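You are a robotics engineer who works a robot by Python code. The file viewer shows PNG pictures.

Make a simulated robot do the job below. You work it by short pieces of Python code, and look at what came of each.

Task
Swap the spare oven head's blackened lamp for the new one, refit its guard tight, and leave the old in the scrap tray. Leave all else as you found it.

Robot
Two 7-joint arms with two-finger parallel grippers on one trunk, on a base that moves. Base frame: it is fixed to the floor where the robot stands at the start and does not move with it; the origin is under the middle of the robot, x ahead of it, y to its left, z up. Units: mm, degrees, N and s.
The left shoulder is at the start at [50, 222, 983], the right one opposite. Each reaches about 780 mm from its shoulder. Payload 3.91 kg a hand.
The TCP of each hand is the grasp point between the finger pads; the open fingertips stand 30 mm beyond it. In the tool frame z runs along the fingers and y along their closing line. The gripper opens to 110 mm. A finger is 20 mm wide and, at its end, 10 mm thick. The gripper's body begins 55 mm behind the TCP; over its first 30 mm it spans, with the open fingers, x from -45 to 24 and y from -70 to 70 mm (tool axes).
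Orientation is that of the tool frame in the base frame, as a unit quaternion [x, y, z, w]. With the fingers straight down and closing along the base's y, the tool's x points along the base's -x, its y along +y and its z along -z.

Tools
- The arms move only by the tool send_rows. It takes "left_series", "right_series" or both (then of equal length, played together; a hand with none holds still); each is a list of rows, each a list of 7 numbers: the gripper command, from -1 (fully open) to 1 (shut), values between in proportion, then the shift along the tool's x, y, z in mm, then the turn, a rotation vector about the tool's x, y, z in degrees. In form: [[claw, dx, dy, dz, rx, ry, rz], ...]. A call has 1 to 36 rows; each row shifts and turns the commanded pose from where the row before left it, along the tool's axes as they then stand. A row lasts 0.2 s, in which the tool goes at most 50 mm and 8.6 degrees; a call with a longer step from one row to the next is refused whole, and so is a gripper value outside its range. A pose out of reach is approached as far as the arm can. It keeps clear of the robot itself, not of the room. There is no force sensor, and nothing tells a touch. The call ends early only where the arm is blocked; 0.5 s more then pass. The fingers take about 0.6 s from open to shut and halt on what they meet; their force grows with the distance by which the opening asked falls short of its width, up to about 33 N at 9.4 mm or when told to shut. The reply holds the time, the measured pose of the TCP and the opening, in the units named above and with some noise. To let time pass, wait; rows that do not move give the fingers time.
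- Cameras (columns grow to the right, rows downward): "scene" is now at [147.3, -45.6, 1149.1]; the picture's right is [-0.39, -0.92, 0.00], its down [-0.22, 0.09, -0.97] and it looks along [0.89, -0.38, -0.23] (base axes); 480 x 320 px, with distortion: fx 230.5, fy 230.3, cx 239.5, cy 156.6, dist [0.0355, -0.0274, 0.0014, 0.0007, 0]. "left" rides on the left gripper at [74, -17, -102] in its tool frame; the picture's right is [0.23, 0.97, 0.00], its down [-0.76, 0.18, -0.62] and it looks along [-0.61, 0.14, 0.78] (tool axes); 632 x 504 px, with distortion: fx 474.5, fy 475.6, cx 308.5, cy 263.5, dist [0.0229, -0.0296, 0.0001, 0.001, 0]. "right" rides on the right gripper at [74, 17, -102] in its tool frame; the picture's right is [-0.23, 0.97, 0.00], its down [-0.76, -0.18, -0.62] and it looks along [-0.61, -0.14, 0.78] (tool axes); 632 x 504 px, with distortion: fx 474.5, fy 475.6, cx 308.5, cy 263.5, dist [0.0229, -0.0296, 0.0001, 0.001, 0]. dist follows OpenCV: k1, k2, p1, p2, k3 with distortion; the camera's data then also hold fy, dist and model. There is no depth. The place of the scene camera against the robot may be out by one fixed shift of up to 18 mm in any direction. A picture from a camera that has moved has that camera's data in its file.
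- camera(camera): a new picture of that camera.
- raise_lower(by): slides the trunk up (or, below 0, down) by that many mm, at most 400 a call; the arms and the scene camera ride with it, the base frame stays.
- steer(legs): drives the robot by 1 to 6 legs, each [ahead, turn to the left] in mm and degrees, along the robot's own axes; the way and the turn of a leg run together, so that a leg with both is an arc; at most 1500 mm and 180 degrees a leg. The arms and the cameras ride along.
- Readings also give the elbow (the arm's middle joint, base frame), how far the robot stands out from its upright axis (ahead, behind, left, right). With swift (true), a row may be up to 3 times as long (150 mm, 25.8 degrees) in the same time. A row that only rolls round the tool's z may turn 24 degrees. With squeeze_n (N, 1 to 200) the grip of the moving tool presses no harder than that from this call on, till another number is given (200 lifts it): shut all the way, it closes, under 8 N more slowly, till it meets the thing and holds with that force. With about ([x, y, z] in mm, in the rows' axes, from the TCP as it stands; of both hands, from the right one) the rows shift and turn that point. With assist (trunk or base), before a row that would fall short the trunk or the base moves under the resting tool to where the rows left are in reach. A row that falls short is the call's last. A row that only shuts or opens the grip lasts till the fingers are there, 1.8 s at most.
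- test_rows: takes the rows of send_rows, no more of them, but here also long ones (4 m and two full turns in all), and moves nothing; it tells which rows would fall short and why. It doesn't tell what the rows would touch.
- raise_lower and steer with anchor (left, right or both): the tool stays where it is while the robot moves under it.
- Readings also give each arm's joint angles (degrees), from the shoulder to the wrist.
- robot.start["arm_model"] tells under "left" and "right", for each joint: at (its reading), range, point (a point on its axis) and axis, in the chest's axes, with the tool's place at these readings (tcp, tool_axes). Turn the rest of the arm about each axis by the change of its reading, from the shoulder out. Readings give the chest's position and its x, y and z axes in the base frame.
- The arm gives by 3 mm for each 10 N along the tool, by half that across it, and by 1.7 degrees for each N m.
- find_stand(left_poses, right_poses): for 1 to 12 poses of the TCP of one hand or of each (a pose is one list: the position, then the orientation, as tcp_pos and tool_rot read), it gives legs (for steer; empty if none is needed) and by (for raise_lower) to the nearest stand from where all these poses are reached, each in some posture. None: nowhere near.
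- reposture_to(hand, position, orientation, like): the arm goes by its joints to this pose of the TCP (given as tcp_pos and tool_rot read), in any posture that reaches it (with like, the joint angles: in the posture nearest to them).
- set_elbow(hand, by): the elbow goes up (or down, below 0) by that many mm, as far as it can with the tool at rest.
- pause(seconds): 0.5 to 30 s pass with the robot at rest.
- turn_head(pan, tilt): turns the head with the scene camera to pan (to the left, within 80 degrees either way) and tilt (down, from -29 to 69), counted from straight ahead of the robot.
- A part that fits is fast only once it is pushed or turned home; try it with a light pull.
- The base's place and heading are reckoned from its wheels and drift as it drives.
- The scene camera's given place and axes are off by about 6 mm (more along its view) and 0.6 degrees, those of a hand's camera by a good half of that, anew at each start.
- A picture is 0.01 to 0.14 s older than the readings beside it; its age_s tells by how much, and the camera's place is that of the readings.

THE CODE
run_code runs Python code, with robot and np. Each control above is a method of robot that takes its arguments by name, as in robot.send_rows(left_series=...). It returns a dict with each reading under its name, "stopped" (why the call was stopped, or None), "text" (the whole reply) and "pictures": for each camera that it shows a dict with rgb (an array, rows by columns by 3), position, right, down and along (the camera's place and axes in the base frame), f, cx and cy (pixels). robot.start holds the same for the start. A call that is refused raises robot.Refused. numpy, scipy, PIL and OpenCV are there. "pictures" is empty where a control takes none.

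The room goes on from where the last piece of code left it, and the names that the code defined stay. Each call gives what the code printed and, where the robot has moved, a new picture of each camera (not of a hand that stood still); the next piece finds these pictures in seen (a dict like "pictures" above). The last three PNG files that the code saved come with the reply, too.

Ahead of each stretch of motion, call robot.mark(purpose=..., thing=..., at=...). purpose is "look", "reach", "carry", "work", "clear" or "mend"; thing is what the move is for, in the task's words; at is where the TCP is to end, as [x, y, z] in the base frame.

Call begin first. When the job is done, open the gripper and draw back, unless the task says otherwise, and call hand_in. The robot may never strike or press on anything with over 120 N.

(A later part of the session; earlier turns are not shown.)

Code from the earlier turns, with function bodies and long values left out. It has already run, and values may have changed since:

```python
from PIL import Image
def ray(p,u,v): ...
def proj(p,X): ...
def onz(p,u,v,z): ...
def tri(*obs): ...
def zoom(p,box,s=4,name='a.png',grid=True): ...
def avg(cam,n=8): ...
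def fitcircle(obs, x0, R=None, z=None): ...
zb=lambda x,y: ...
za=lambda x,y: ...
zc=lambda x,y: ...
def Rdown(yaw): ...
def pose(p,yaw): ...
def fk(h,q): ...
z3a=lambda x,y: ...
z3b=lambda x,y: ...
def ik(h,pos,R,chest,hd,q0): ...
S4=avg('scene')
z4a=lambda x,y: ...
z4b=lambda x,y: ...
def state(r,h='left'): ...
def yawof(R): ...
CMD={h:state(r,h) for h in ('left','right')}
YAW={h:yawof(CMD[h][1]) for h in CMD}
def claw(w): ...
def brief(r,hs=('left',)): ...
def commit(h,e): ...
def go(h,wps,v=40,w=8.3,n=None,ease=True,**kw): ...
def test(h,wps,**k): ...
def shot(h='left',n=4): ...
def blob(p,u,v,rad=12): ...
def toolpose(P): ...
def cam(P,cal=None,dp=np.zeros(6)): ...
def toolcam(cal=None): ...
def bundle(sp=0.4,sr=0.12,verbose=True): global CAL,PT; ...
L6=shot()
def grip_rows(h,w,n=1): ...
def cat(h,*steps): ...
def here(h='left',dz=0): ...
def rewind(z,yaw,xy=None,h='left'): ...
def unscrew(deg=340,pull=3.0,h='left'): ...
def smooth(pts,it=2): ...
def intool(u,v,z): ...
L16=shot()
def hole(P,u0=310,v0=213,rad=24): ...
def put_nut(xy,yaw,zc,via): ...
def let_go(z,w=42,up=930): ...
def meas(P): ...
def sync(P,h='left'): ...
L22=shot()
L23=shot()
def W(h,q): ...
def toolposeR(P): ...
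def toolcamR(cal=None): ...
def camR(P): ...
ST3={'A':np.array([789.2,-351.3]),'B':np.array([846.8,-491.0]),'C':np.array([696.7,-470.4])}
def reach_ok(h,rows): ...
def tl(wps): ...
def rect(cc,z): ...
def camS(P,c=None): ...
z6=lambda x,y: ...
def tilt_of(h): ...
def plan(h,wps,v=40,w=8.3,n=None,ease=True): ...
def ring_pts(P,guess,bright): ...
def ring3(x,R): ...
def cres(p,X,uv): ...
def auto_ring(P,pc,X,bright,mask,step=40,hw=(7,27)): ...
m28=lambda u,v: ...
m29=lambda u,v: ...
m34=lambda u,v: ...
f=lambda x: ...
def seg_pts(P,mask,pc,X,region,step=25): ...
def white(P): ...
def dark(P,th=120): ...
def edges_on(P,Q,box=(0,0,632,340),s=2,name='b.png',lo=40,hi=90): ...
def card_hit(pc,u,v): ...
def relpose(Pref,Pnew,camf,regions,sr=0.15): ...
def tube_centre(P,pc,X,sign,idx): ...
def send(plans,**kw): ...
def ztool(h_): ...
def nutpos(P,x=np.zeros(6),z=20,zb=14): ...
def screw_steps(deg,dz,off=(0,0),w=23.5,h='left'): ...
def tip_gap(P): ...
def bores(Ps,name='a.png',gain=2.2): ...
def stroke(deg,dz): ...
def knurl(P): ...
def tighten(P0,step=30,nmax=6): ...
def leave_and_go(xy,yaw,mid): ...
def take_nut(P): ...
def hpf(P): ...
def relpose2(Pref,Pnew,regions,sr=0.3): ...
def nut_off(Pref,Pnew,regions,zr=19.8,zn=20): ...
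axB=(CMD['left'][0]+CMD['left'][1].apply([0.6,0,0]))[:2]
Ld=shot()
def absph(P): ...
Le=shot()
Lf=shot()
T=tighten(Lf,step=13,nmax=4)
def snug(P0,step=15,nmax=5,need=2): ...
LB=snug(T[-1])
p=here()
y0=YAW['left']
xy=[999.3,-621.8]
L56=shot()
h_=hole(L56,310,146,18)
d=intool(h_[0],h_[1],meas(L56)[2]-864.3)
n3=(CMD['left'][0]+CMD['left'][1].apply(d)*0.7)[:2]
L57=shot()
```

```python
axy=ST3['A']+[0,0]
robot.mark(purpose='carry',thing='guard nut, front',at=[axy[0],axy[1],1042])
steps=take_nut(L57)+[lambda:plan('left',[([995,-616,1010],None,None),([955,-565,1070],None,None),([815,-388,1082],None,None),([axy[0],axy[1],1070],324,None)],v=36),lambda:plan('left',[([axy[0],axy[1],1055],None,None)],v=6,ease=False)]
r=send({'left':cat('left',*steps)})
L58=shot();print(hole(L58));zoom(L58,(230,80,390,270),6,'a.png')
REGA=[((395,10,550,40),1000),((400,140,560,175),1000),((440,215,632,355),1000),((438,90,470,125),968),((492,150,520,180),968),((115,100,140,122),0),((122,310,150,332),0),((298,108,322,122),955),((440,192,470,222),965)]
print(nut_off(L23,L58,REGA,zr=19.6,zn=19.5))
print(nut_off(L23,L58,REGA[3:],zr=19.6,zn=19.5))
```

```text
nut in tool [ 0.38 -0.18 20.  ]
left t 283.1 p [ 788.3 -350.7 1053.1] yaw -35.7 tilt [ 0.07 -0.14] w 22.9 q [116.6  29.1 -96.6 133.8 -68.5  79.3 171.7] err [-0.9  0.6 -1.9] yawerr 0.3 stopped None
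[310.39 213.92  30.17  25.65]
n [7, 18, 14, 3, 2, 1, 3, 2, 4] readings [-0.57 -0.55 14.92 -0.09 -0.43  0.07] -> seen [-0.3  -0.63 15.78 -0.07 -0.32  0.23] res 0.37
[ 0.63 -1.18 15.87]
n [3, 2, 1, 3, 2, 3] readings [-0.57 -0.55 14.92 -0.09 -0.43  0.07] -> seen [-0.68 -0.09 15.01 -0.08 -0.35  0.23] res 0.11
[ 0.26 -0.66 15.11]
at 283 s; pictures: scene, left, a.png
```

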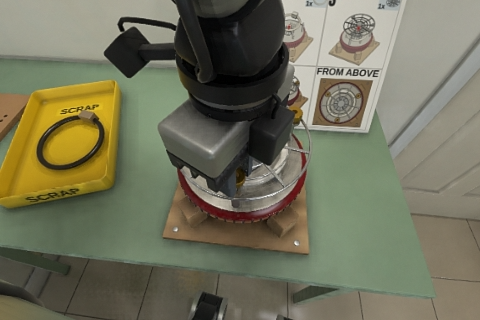

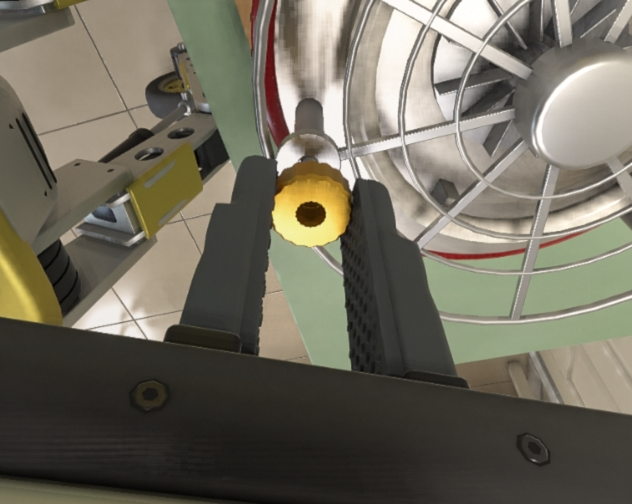

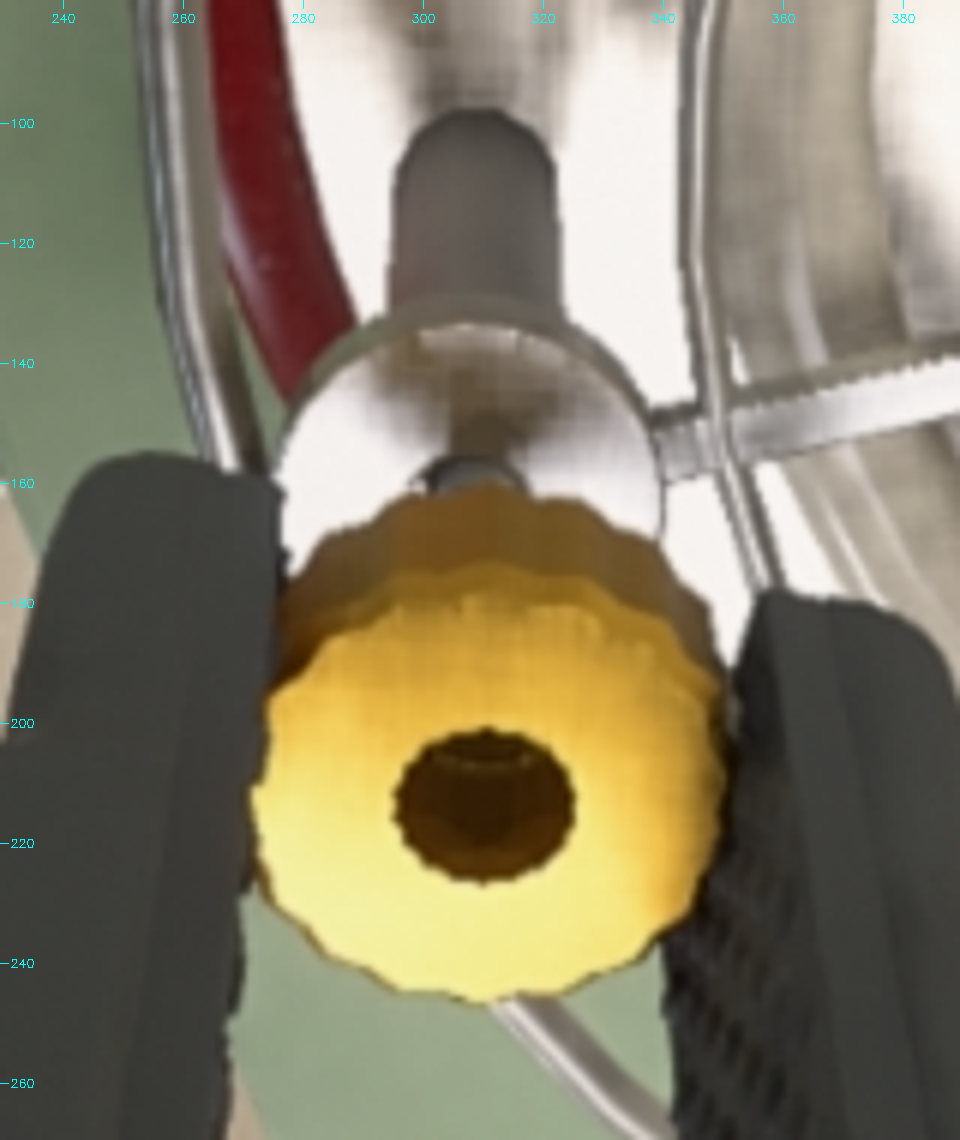

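```python
axy2=axy+[-0.4,0.8]
robot.mark(purpose='work',thing='guard nut, front',at=[axy2[0],axy2[1],1037.5])
r=send({'left':cat('left',lambda:plan('left',[([axy2[0],axy2[1],1051],None,None)],n=1),lambda:plan('left',[([axy2[0],axy2[1],1044.5],None,None)],n=3,ease=False))})
L59=shot();o=nut_off(L23,L59,REGA[3:],zr=19.6,zn=19.5);print(o,toolpose(L59)[0],hole(L59))
```

```text
left t 284.2 p [ 788.9 -350.8 1044.8] yaw -35.9 tilt [ 0.07 -0.14] w 22.9 q [116.7  28.7 -98.2 134.3 -69.5  77.9 172.1] err [ 0.1 -0.3  0.3] yawerr 0.1 stopped None
n [3, 3, 1, 3, 3, 6] readings [-0.31  0.29  5.12 -0.12 -0.5  -0.  ] -> seen [-0.57  0.85  6.05 -0.11 -0.38  0.17] res 0.15
[0.39 0.28 6.15] [ 788.07 -349.7  1042.97] [310.38 213.9   30.18  25.6 ]
at 284 s; pictures: scene, left
```

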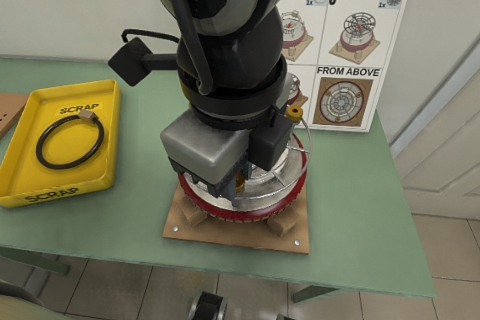

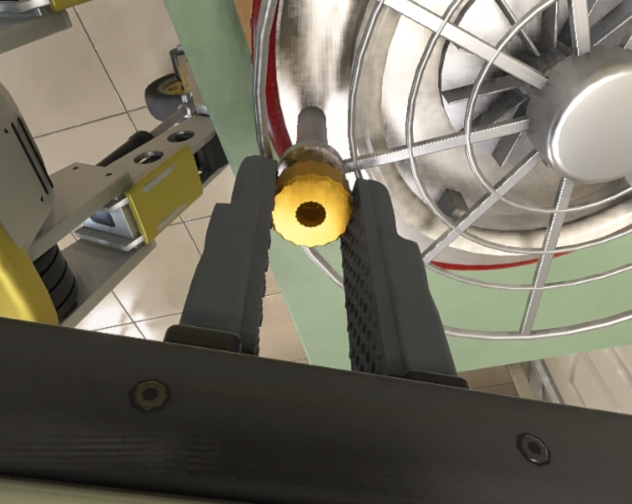

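```python
r=go('left',[([axy2[0]-0.2,axy2[1]-0.2,1038.5],None,None)],n=3)
L60=shot();o=nut_off(L23,L60,REGA[3:],zr=19.6,zn=19.5);print(o,tip_gap(L60))
if o[2]<3.2:
    r=send({'left':cat('left',screw_steps(-342,-1.0,(0.6,0)))})
    L61=shot();print(hole(L61),tip_gap(L61),knurl(L60)[18],knurl(L61)[18]);bores([L22,L23,L60,L61],gain=1.4)
```

```text
left t 285.1 p [ 788.8 -351.3 1039.7] yaw -36.0 tilt [ 0.22 -0.07] w 22.4 q [116.2  28.6 -98.7 134.5 -70.5  77.5 172.1] err [ 0.2 -0.6  1.2] yawerr -0.0 stopped None
n [3, 3, 1, 1, 2, 6] readings [-0.64  1.08  0.77 -0.21 -0.26 -0.21] -> seen [-0.72  0.54  2.25 -0.23 -0.28 -0.1 ] res 0.12
[ 0.33 -0.2   2.35] -12.4
left t 288.7 p [ 787.9 -351.2 1039.5] yaw -17.9 tilt [-0.36 -0.06] w 22.4 q [  88.8   27.6  -75.2  134.6  -80.7  100.7 -163.8] err [-0.61 -0.33  2.  ] yawerr 0.1 stopped None
[310.48 213.55  30.2   25.65] -8.0 (7.0, 0.061) (6.7, 0.075)
at 289 s; pictures: scene, left, a.png
```

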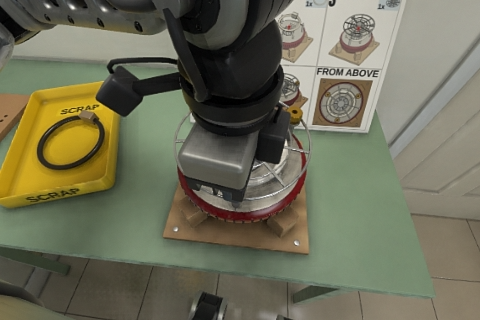

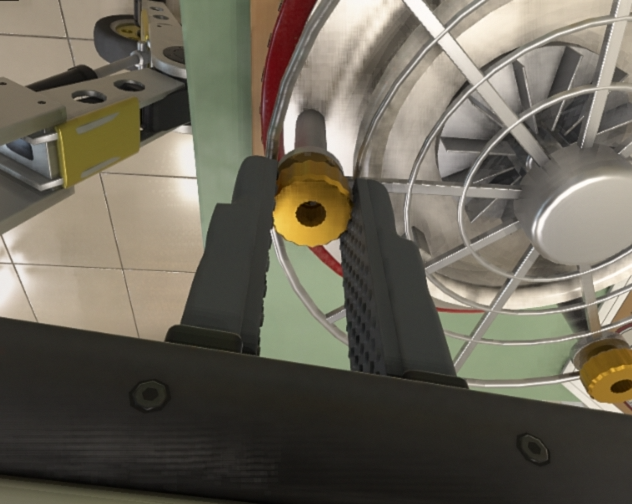

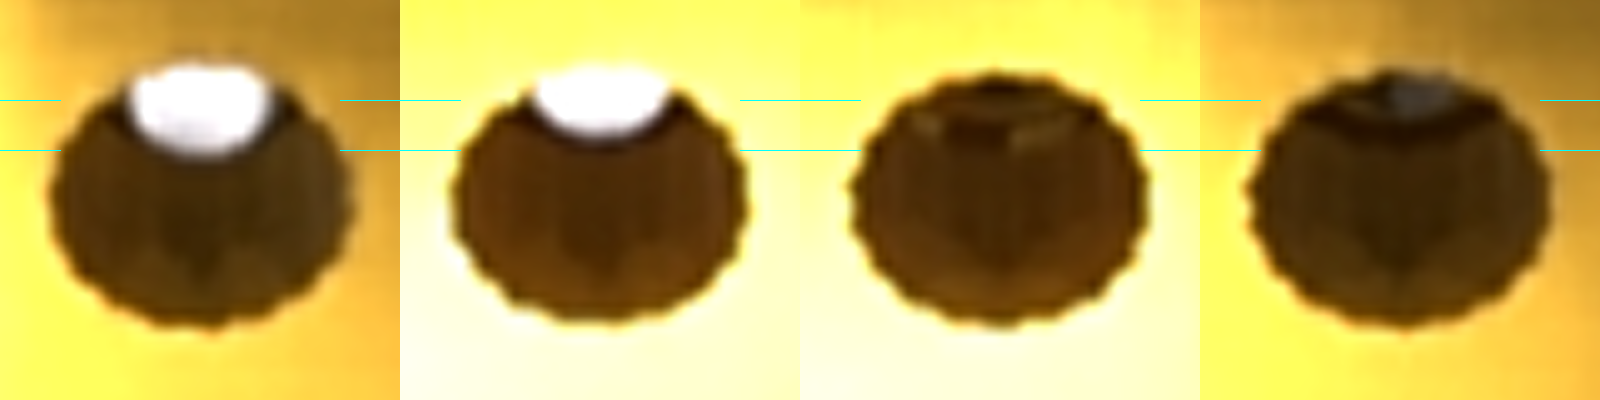

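```python
axA=(CMD['left'][0]+CMD['left'][1].apply([0.6,0,0]))[:2];print(axA)
r=rewind(1039.8,323,axA);La=shot();print(hole(La),tip_gap(La))
r=stroke(-342,-1.1);Lb=shot();print(hole(Lb),tip_gap(Lb))
r=rewind(1038.8,323,axA);Lc=shot();print(hole(Lc),tip_gap(Lc))
r=stroke(-342,-1.1);Ld=shot();print(hole(Ld),tip_gap(Ld),knurl(Ld)[18])
bores([La,Lb,Lc,Ld],gain=1.4)
```

```text
[ 789.09 -351.05]
left t 292.9 p [ 790.2 -352.3 1038.1] yaw -37.1 tilt [ 0. -0.] w 36.2 q [116.4  28.8 -99.9 134.8 -71.1  76.5 171.1] err [ 1.11 -1.25 -1.7 ] yawerr -0.1 stopped None
[309.14 219.02  30.17  25.31] -12.4
left t 296.9 p [ 789.7 -353.3 1036.9] yaw -19.1 tilt [ 0.09 -0.13] w 23.6 q [  89.1   27.9  -75.9  134.9  -80.9  100.3 -165.1] err [ 0.61 -2.25 -1.8 ] yawerr -0.1 stopped None
[309.39 219.38  30.2   25.52] -7.0
left t 301.1 p [ 789.4 -352.9 1036.4] yaw -36.8 tilt [-0.18 -0.18] w 35.7 q [116.   28.9 -99.3 135.  -71.3  76.9 171.6] err [ 0.31 -1.85 -2.4 ] yawerr 0.2 stopped None
[309.28 218.87  30.33  25.58] -7.4
left t 305.1 p [ 789.1 -352.8 1035. ] yaw -19.2 tilt [ 0.23 -0.04] w 23.1 q [  88.5   27.7  -76.1  134.9  -81.5  100.4 -165.1] err [ 0.01 -1.75 -2.7 ] yawerr -0.2 stopped None
[309.27 220.23  30.6   23.35] -6.8 (7.2, 0.076)
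at 305 s; pictures: scene, left, a.png
```

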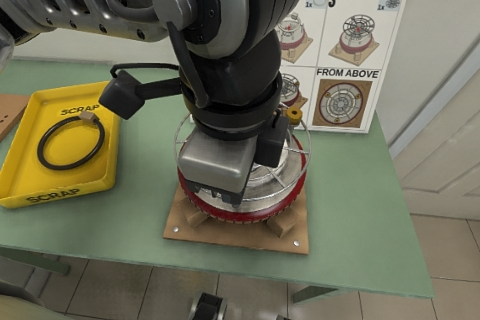

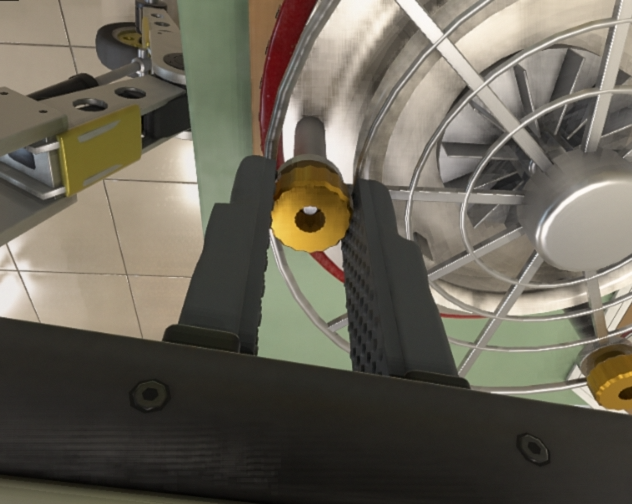

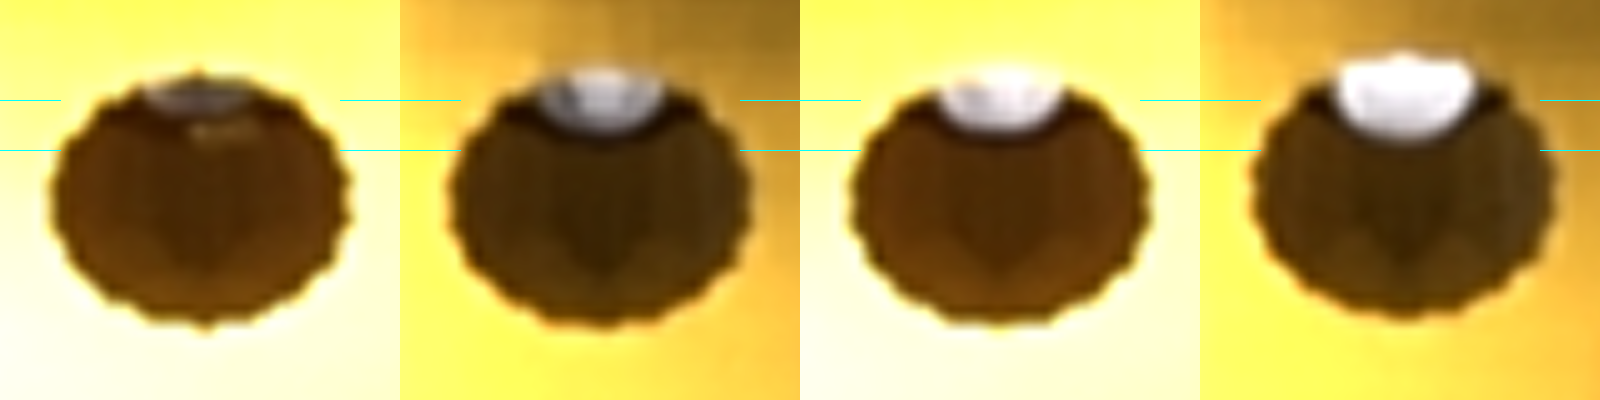

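```python
r=rewind(1039.0,190,axA+[0,0.5]);Le=shot();print(hole(Le),'abs',absph(Ld),absph(Le))
r=send({'left':cat('left',lambda:grip_rows('left',0),screw_steps(-85,-0.2,w=18))});Lf=shot();print(knurl(Le)[18],knurl(Lf)[18],absph(Lf),tip_gap(Lf))
LA=snug(Lf,step=15,nmax=6,need=3);bores([L22,Lf,LA],gain=1.4)
```

```text
left t 308.0 p [ 788.6 -351.6 1037.2] yaw -169.9 tilt [-0.12  0.1 ] w 36.1 q [103.6  29.5 -88.4 134.7 -75.7  87.6  41.4] err [-0.49 -1.05 -1.8 ] yawerr 0.1 stopped None
[308.86 216.35  30.27  25.72] abs 13.645047508004762 14.182866285729972
left t 310.2 p [ 788.6 -351.8 1037.1] yaw 105.3 tilt [-0.05 -0.25] w 22.7 q [ 97.5  29.1 -82.9 134.8 -78.   93.  -41.9] err [-0.49 -1.25 -1.7 ] yawerr 0.3 stopped None
(-4.1, 0.096) (-3.3, 0.086) 8.695395451745654 -4.6
left t 310.8 p [ 788.9 -351.3 1037.2] yaw 90.5 tilt [ 0.   -0.16] w 24.1 q [ 96.2  28.9 -81.8 134.9 -78.4  94.1 -56.5] err [-0.19 -0.75 -1.6 ] yawerr 0.5 stopped None
   nut turned 5.8 lag 0.35 gap -5.4
left t 311.3 p [ 789.2 -351.5 1037.2] yaw 75.3 tilt [-0.09 -0.07] w 24.1 q [ 94.9  28.8 -80.6 134.9 -78.8  95.2 -71.5] err [ 0.11 -0.95 -1.6 ] yawerr 0.3 stopped None
   nut turned 1.1 lag 0.21 gap -5.2
left t 311.8 p [ 789.2 -351.8 1037.3] yaw 60.5 tilt [-0.16  0.04] w 22.2 q [ 93.6  28.7 -79.5 134.9 -79.2  96.3 -86.1] err [ 0.11 -1.25 -1.5 ] yawerr 0.5 stopped None
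   nut turned -0.9 lag 0.50 gap -5.2
left t 312.4 p [ 789.7 -351.2 1036.7] yaw 45.7 tilt [-0.11 -0.04] w 22.9 q [  93.4   28.8  -79.5  134.9  -79.4   96.3 -100.9] err [ 0.61 -0.65 -2.1 ] yawerr 0.7 stopped None
   nut turned 7.7 lag 0.78 gap -4.6
left t 313.0 p [ 789.9 -351.2 1036.7] yaw 30.4 tilt [-0.14  0.08] w 24.2 q [  92.2   28.6  -78.4  134.9  -79.7   97.4 -116.1] err [ 0.81 -0.65 -2.1 ] yawerr 0.4 stopped None
   nut turned -0.9 lag 0.32 gap -5.0
left t 313.6 p [ 790.  -351.3 1036.8] yaw 14.7 tilt [0. 0.] w 22.9 q [  91.    28.3  -77.3  134.9  -80.    98.6 -131.6] err [ 0.91 -0.75 -2.  ] yawerr -0.3 stopped None
   nut turned 0.4 lag -0.24 gap -5.2
at 314 s; pictures: scene, left, a.png
```

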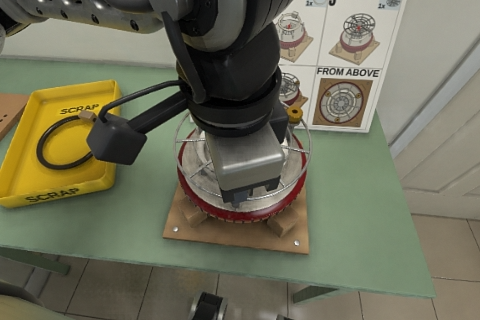

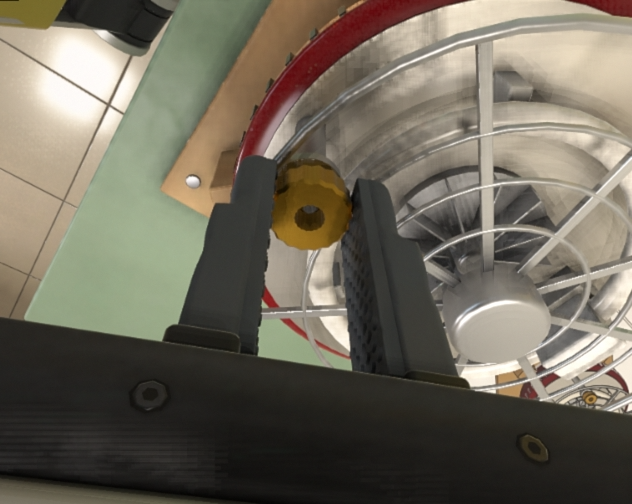

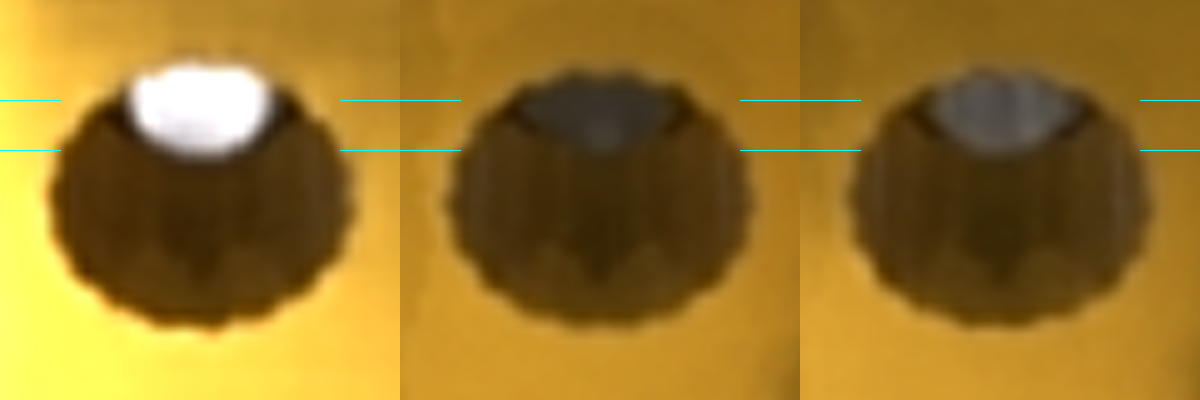

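```python
robot.mark(purpose='reach',thing='guard nut, back right',at=[697.3,-470.3,1038])
p=here();y0=YAW['left']
r=send({'left':cat('left',lambda:grip_rows('left',42),lambda:plan('left',[([p[0],p[1],1060],None,None)],v=13,ease=False),
   lambda:plan('left',[([778,-366,1070],y0+25,None),([708,-456,1070],185,None),([697.3,-470.3,1060],205,None)],v=30,w=21),lambda:plan('left',[([697.3,-470.3,1038.5],None,None)],v=11,ease=False))},swift=True)
Le=shot();h_=hole(Le);d=intool(h_[0],h_[1],19.0);print(h_,d,toolpose(Le)[0],'abs',absph(Le))
```

```text
left t 317.4 p [ 696.8 -470.6 1036.6] yaw -155.2 tilt [-0.11 -0.02] w 41.7 q [103.2  18.  -94.3 100.  -77.8  87.6  32.4] err [-0.5 -0.3 -1.9] yawerr -0.2 stopped None
[310.56 215.88  30.09  25.77] [ 0.22  0.28 19.  ] [ 698.61 -470.07 1036.4 ] abs 13.713766787915745
at 317 s; pictures: scene, left
```

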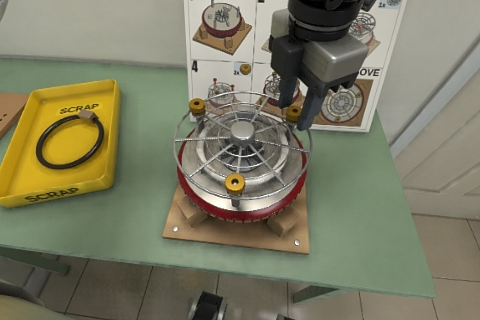

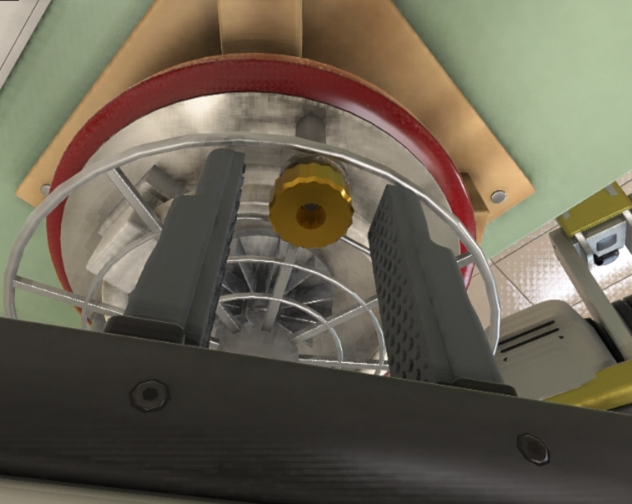

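```python
robot.mark(purpose='work',thing='guard nut, back right',at=[697.3,-470.3,1037])
r=send({'left':cat('left',lambda:grip_rows('left',0),screw_steps(-15,0,w=15))});Lf=shot();print('nut turned %.1f'%((absph(Le)-absph(Lf)+3)%20-3))
LC=snug(Lf,step=15,nmax=7,need=3);bores([L6,Lf,LC])
```

```text
left t 318.6 p [ 696.9 -470.7 1036.7] yaw -169.3 tilt [-0.11 -0.01] w 22.2 q [103.   18.1 -94.3 100.1 -78.   87.5  18.2] err [-0.4 -0.4 -1.8] yawerr 0.7 stopped None
nut turned 5.4
left t 319.2 p [ 696.7 -470.8 1036.7] yaw 175.8 tilt [-0.12 -0.11] w 22.5 q [102.   18.1 -93.3 100.1 -78.7  88.4   3.6] err [-0.6 -0.5 -1.8] yawerr 0.8 stopped None
   nut turned 12.8 lag 0.92 gap -6.2
left t 319.8 p [ 696.9 -470.8 1036.8] yaw 160.1 tilt [-0.11  0.02] w 23.5 q [101.1  18.2 -92.2 100.1 -79.4  89.3 -11.9] err [-0.4 -0.5 -1.7] yawerr 0.1 stopped None
   nut turned -0.4 lag 0.15 gap -12.4
left t 320.5 p [ 696.8 -470.9 1036.8] yaw 144.7 tilt [-0.22  0.07] w 23.1 q [100.2  18.2 -91.2 100.  -80.1  90.1 -27.3] err [-0.5 -0.6 -1.7] yawerr -0.3 stopped None
   nut turned -0.3 lag -0.25 gap -4.0
left t 321.0 p [ 697.8 -471.4 1036.1] yaw 130.7 tilt [-0.15 -0.06] w 22.5 q [ 99.5  18.3 -90.4 100.  -80.7  90.9 -41.2] err [ 0.5 -1.1 -2.4] yawerr 0.7 stopped None
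   nut turned -0.1 lag 0.77 gap -12.2
at 321 s; pictures: scene, left, a.png
```

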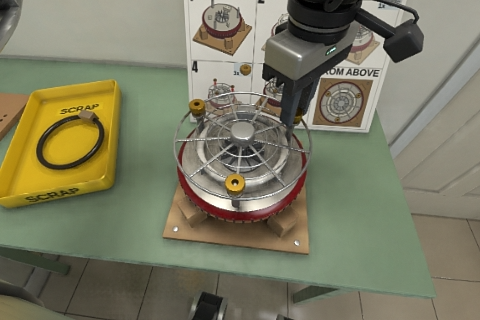

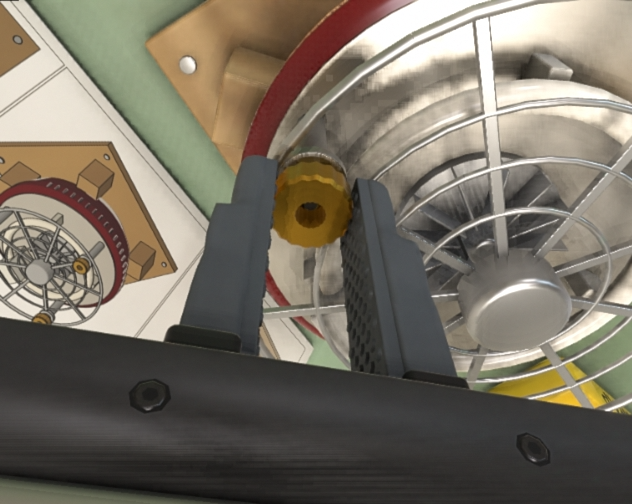

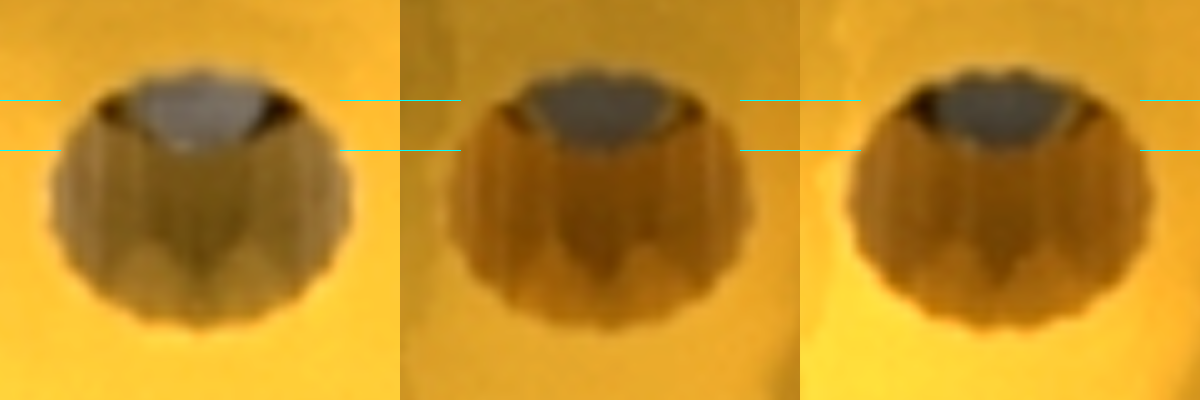

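```python
robot.mark(purpose='clear',thing='guard',at=[900,-540,1170])
p=here()
r=send({'left':cat('left',lambda:grip_rows('left',46),lambda:plan('left',[([p[0],p[1],1072],None,None),([740,-485,1125],120,80),([900,-540,1170],90,110)],v=30))})
SF=avg('scene',6);LF=shot();zoom(SF,(160,80,320,250),7,'a.png');edges_on(SF,S4,(0,0,480,320),3,'b.png',lo=60,hi=120)
```

```text
left t 324.1 p [ 900.  -541.7 1168.4] yaw 90.0 tilt [-0.24 -0.08] w 107.3 q [ 116.7   50.5  -88.7  101.4  -68.3  107.5 -109.2] err [ 0.  -1.7 -1.6] yawerr 0.0 stopped None
at 324 s; pictures: scene, left, a.png, b.png
```

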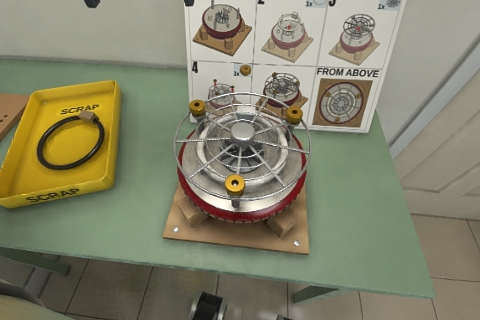

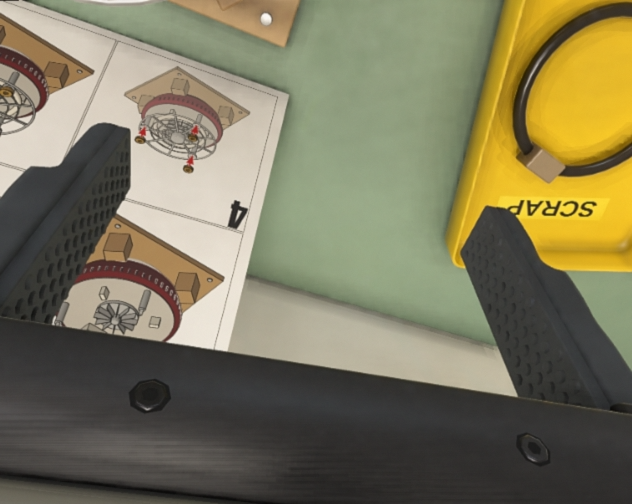

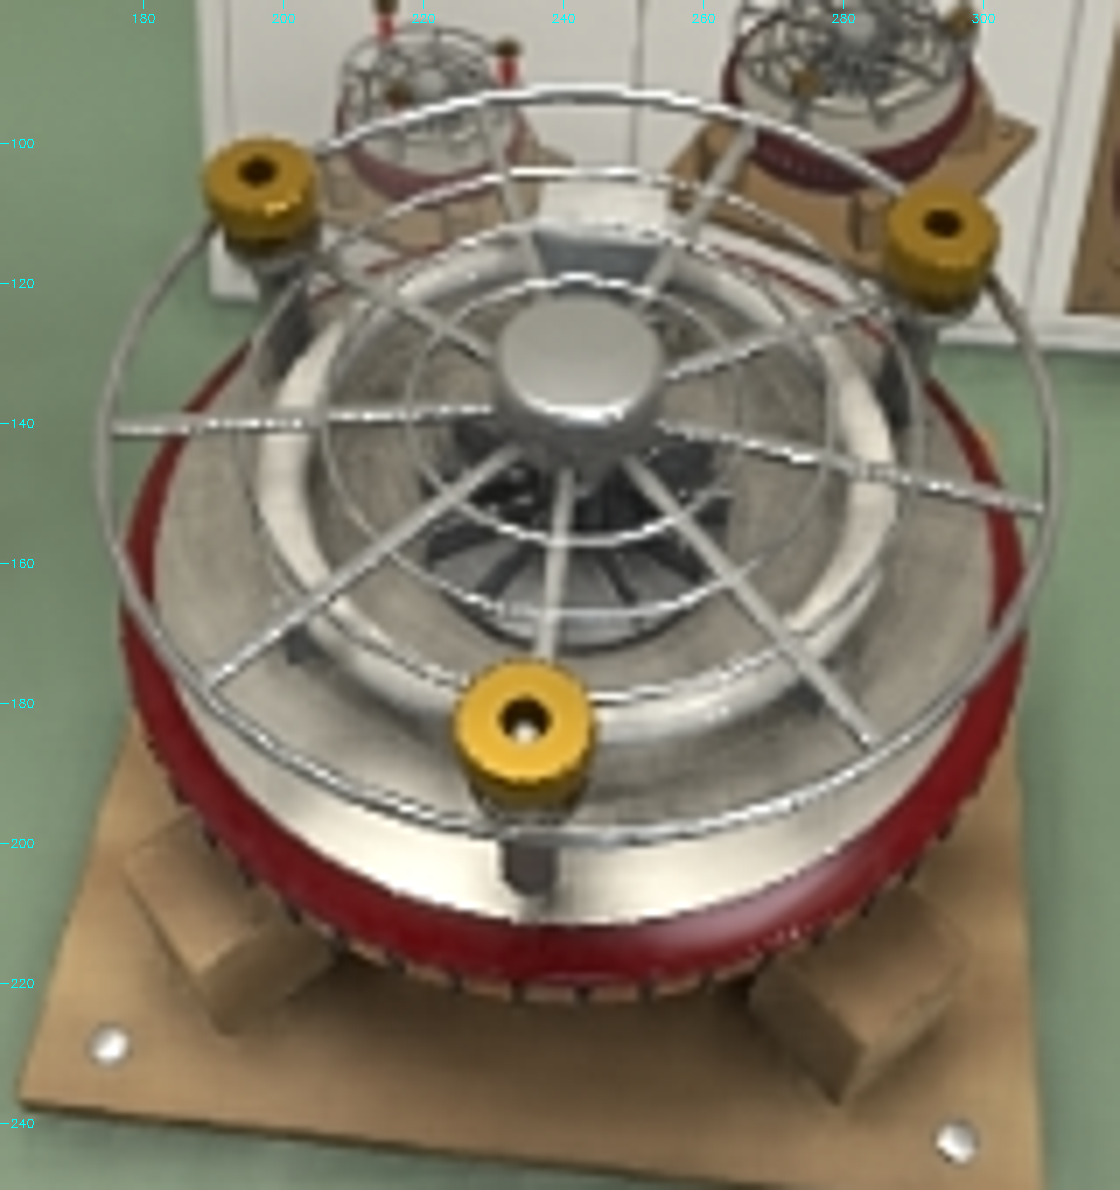

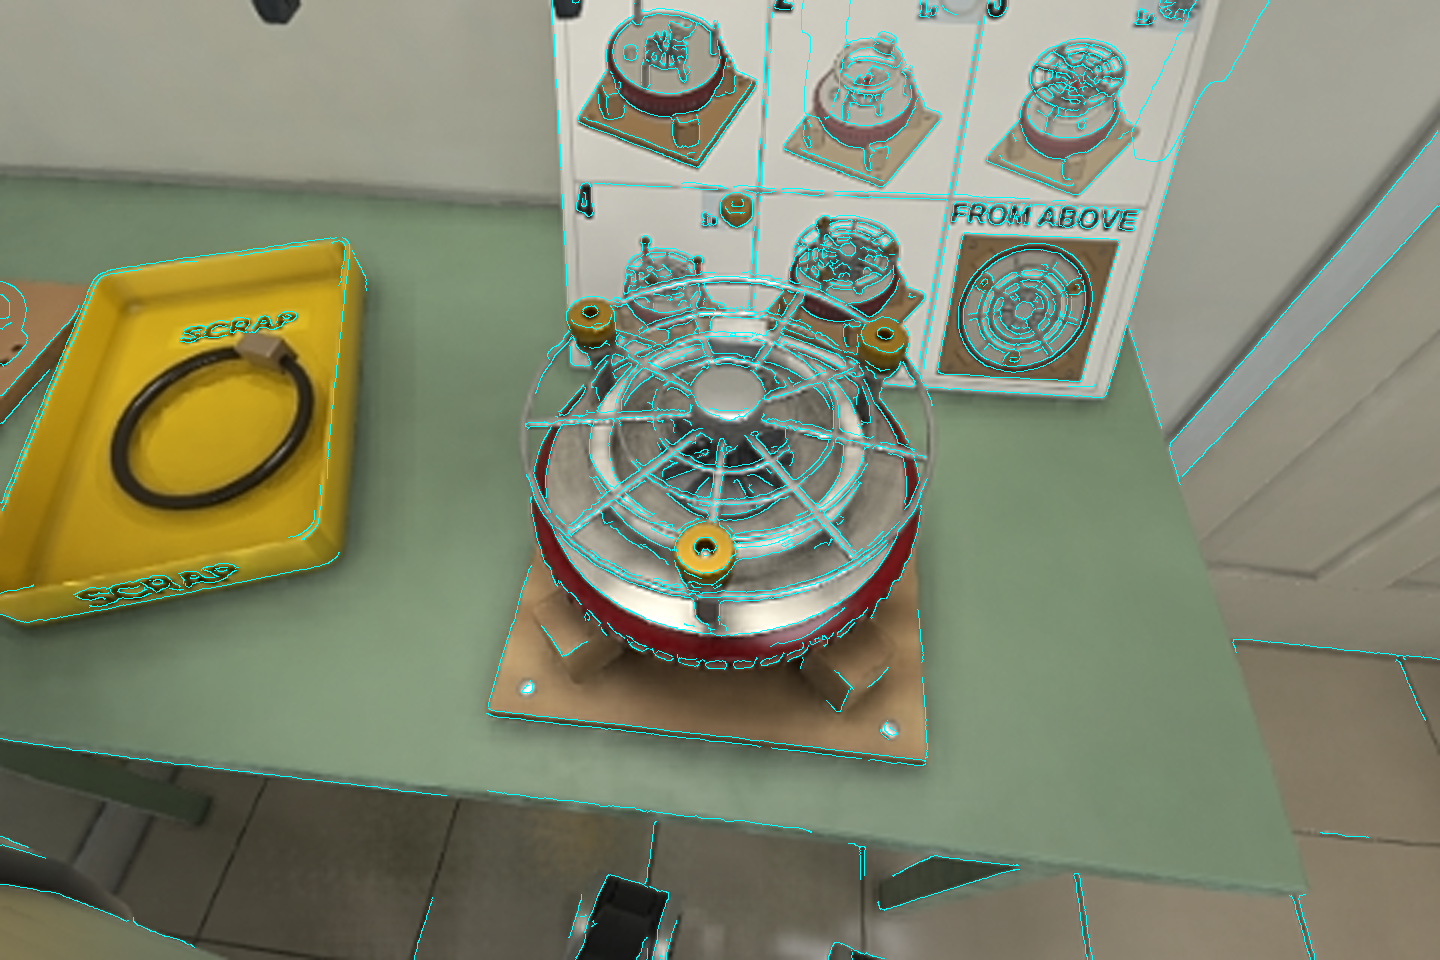

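Request:
hand_in()

```text
Handed in.
```

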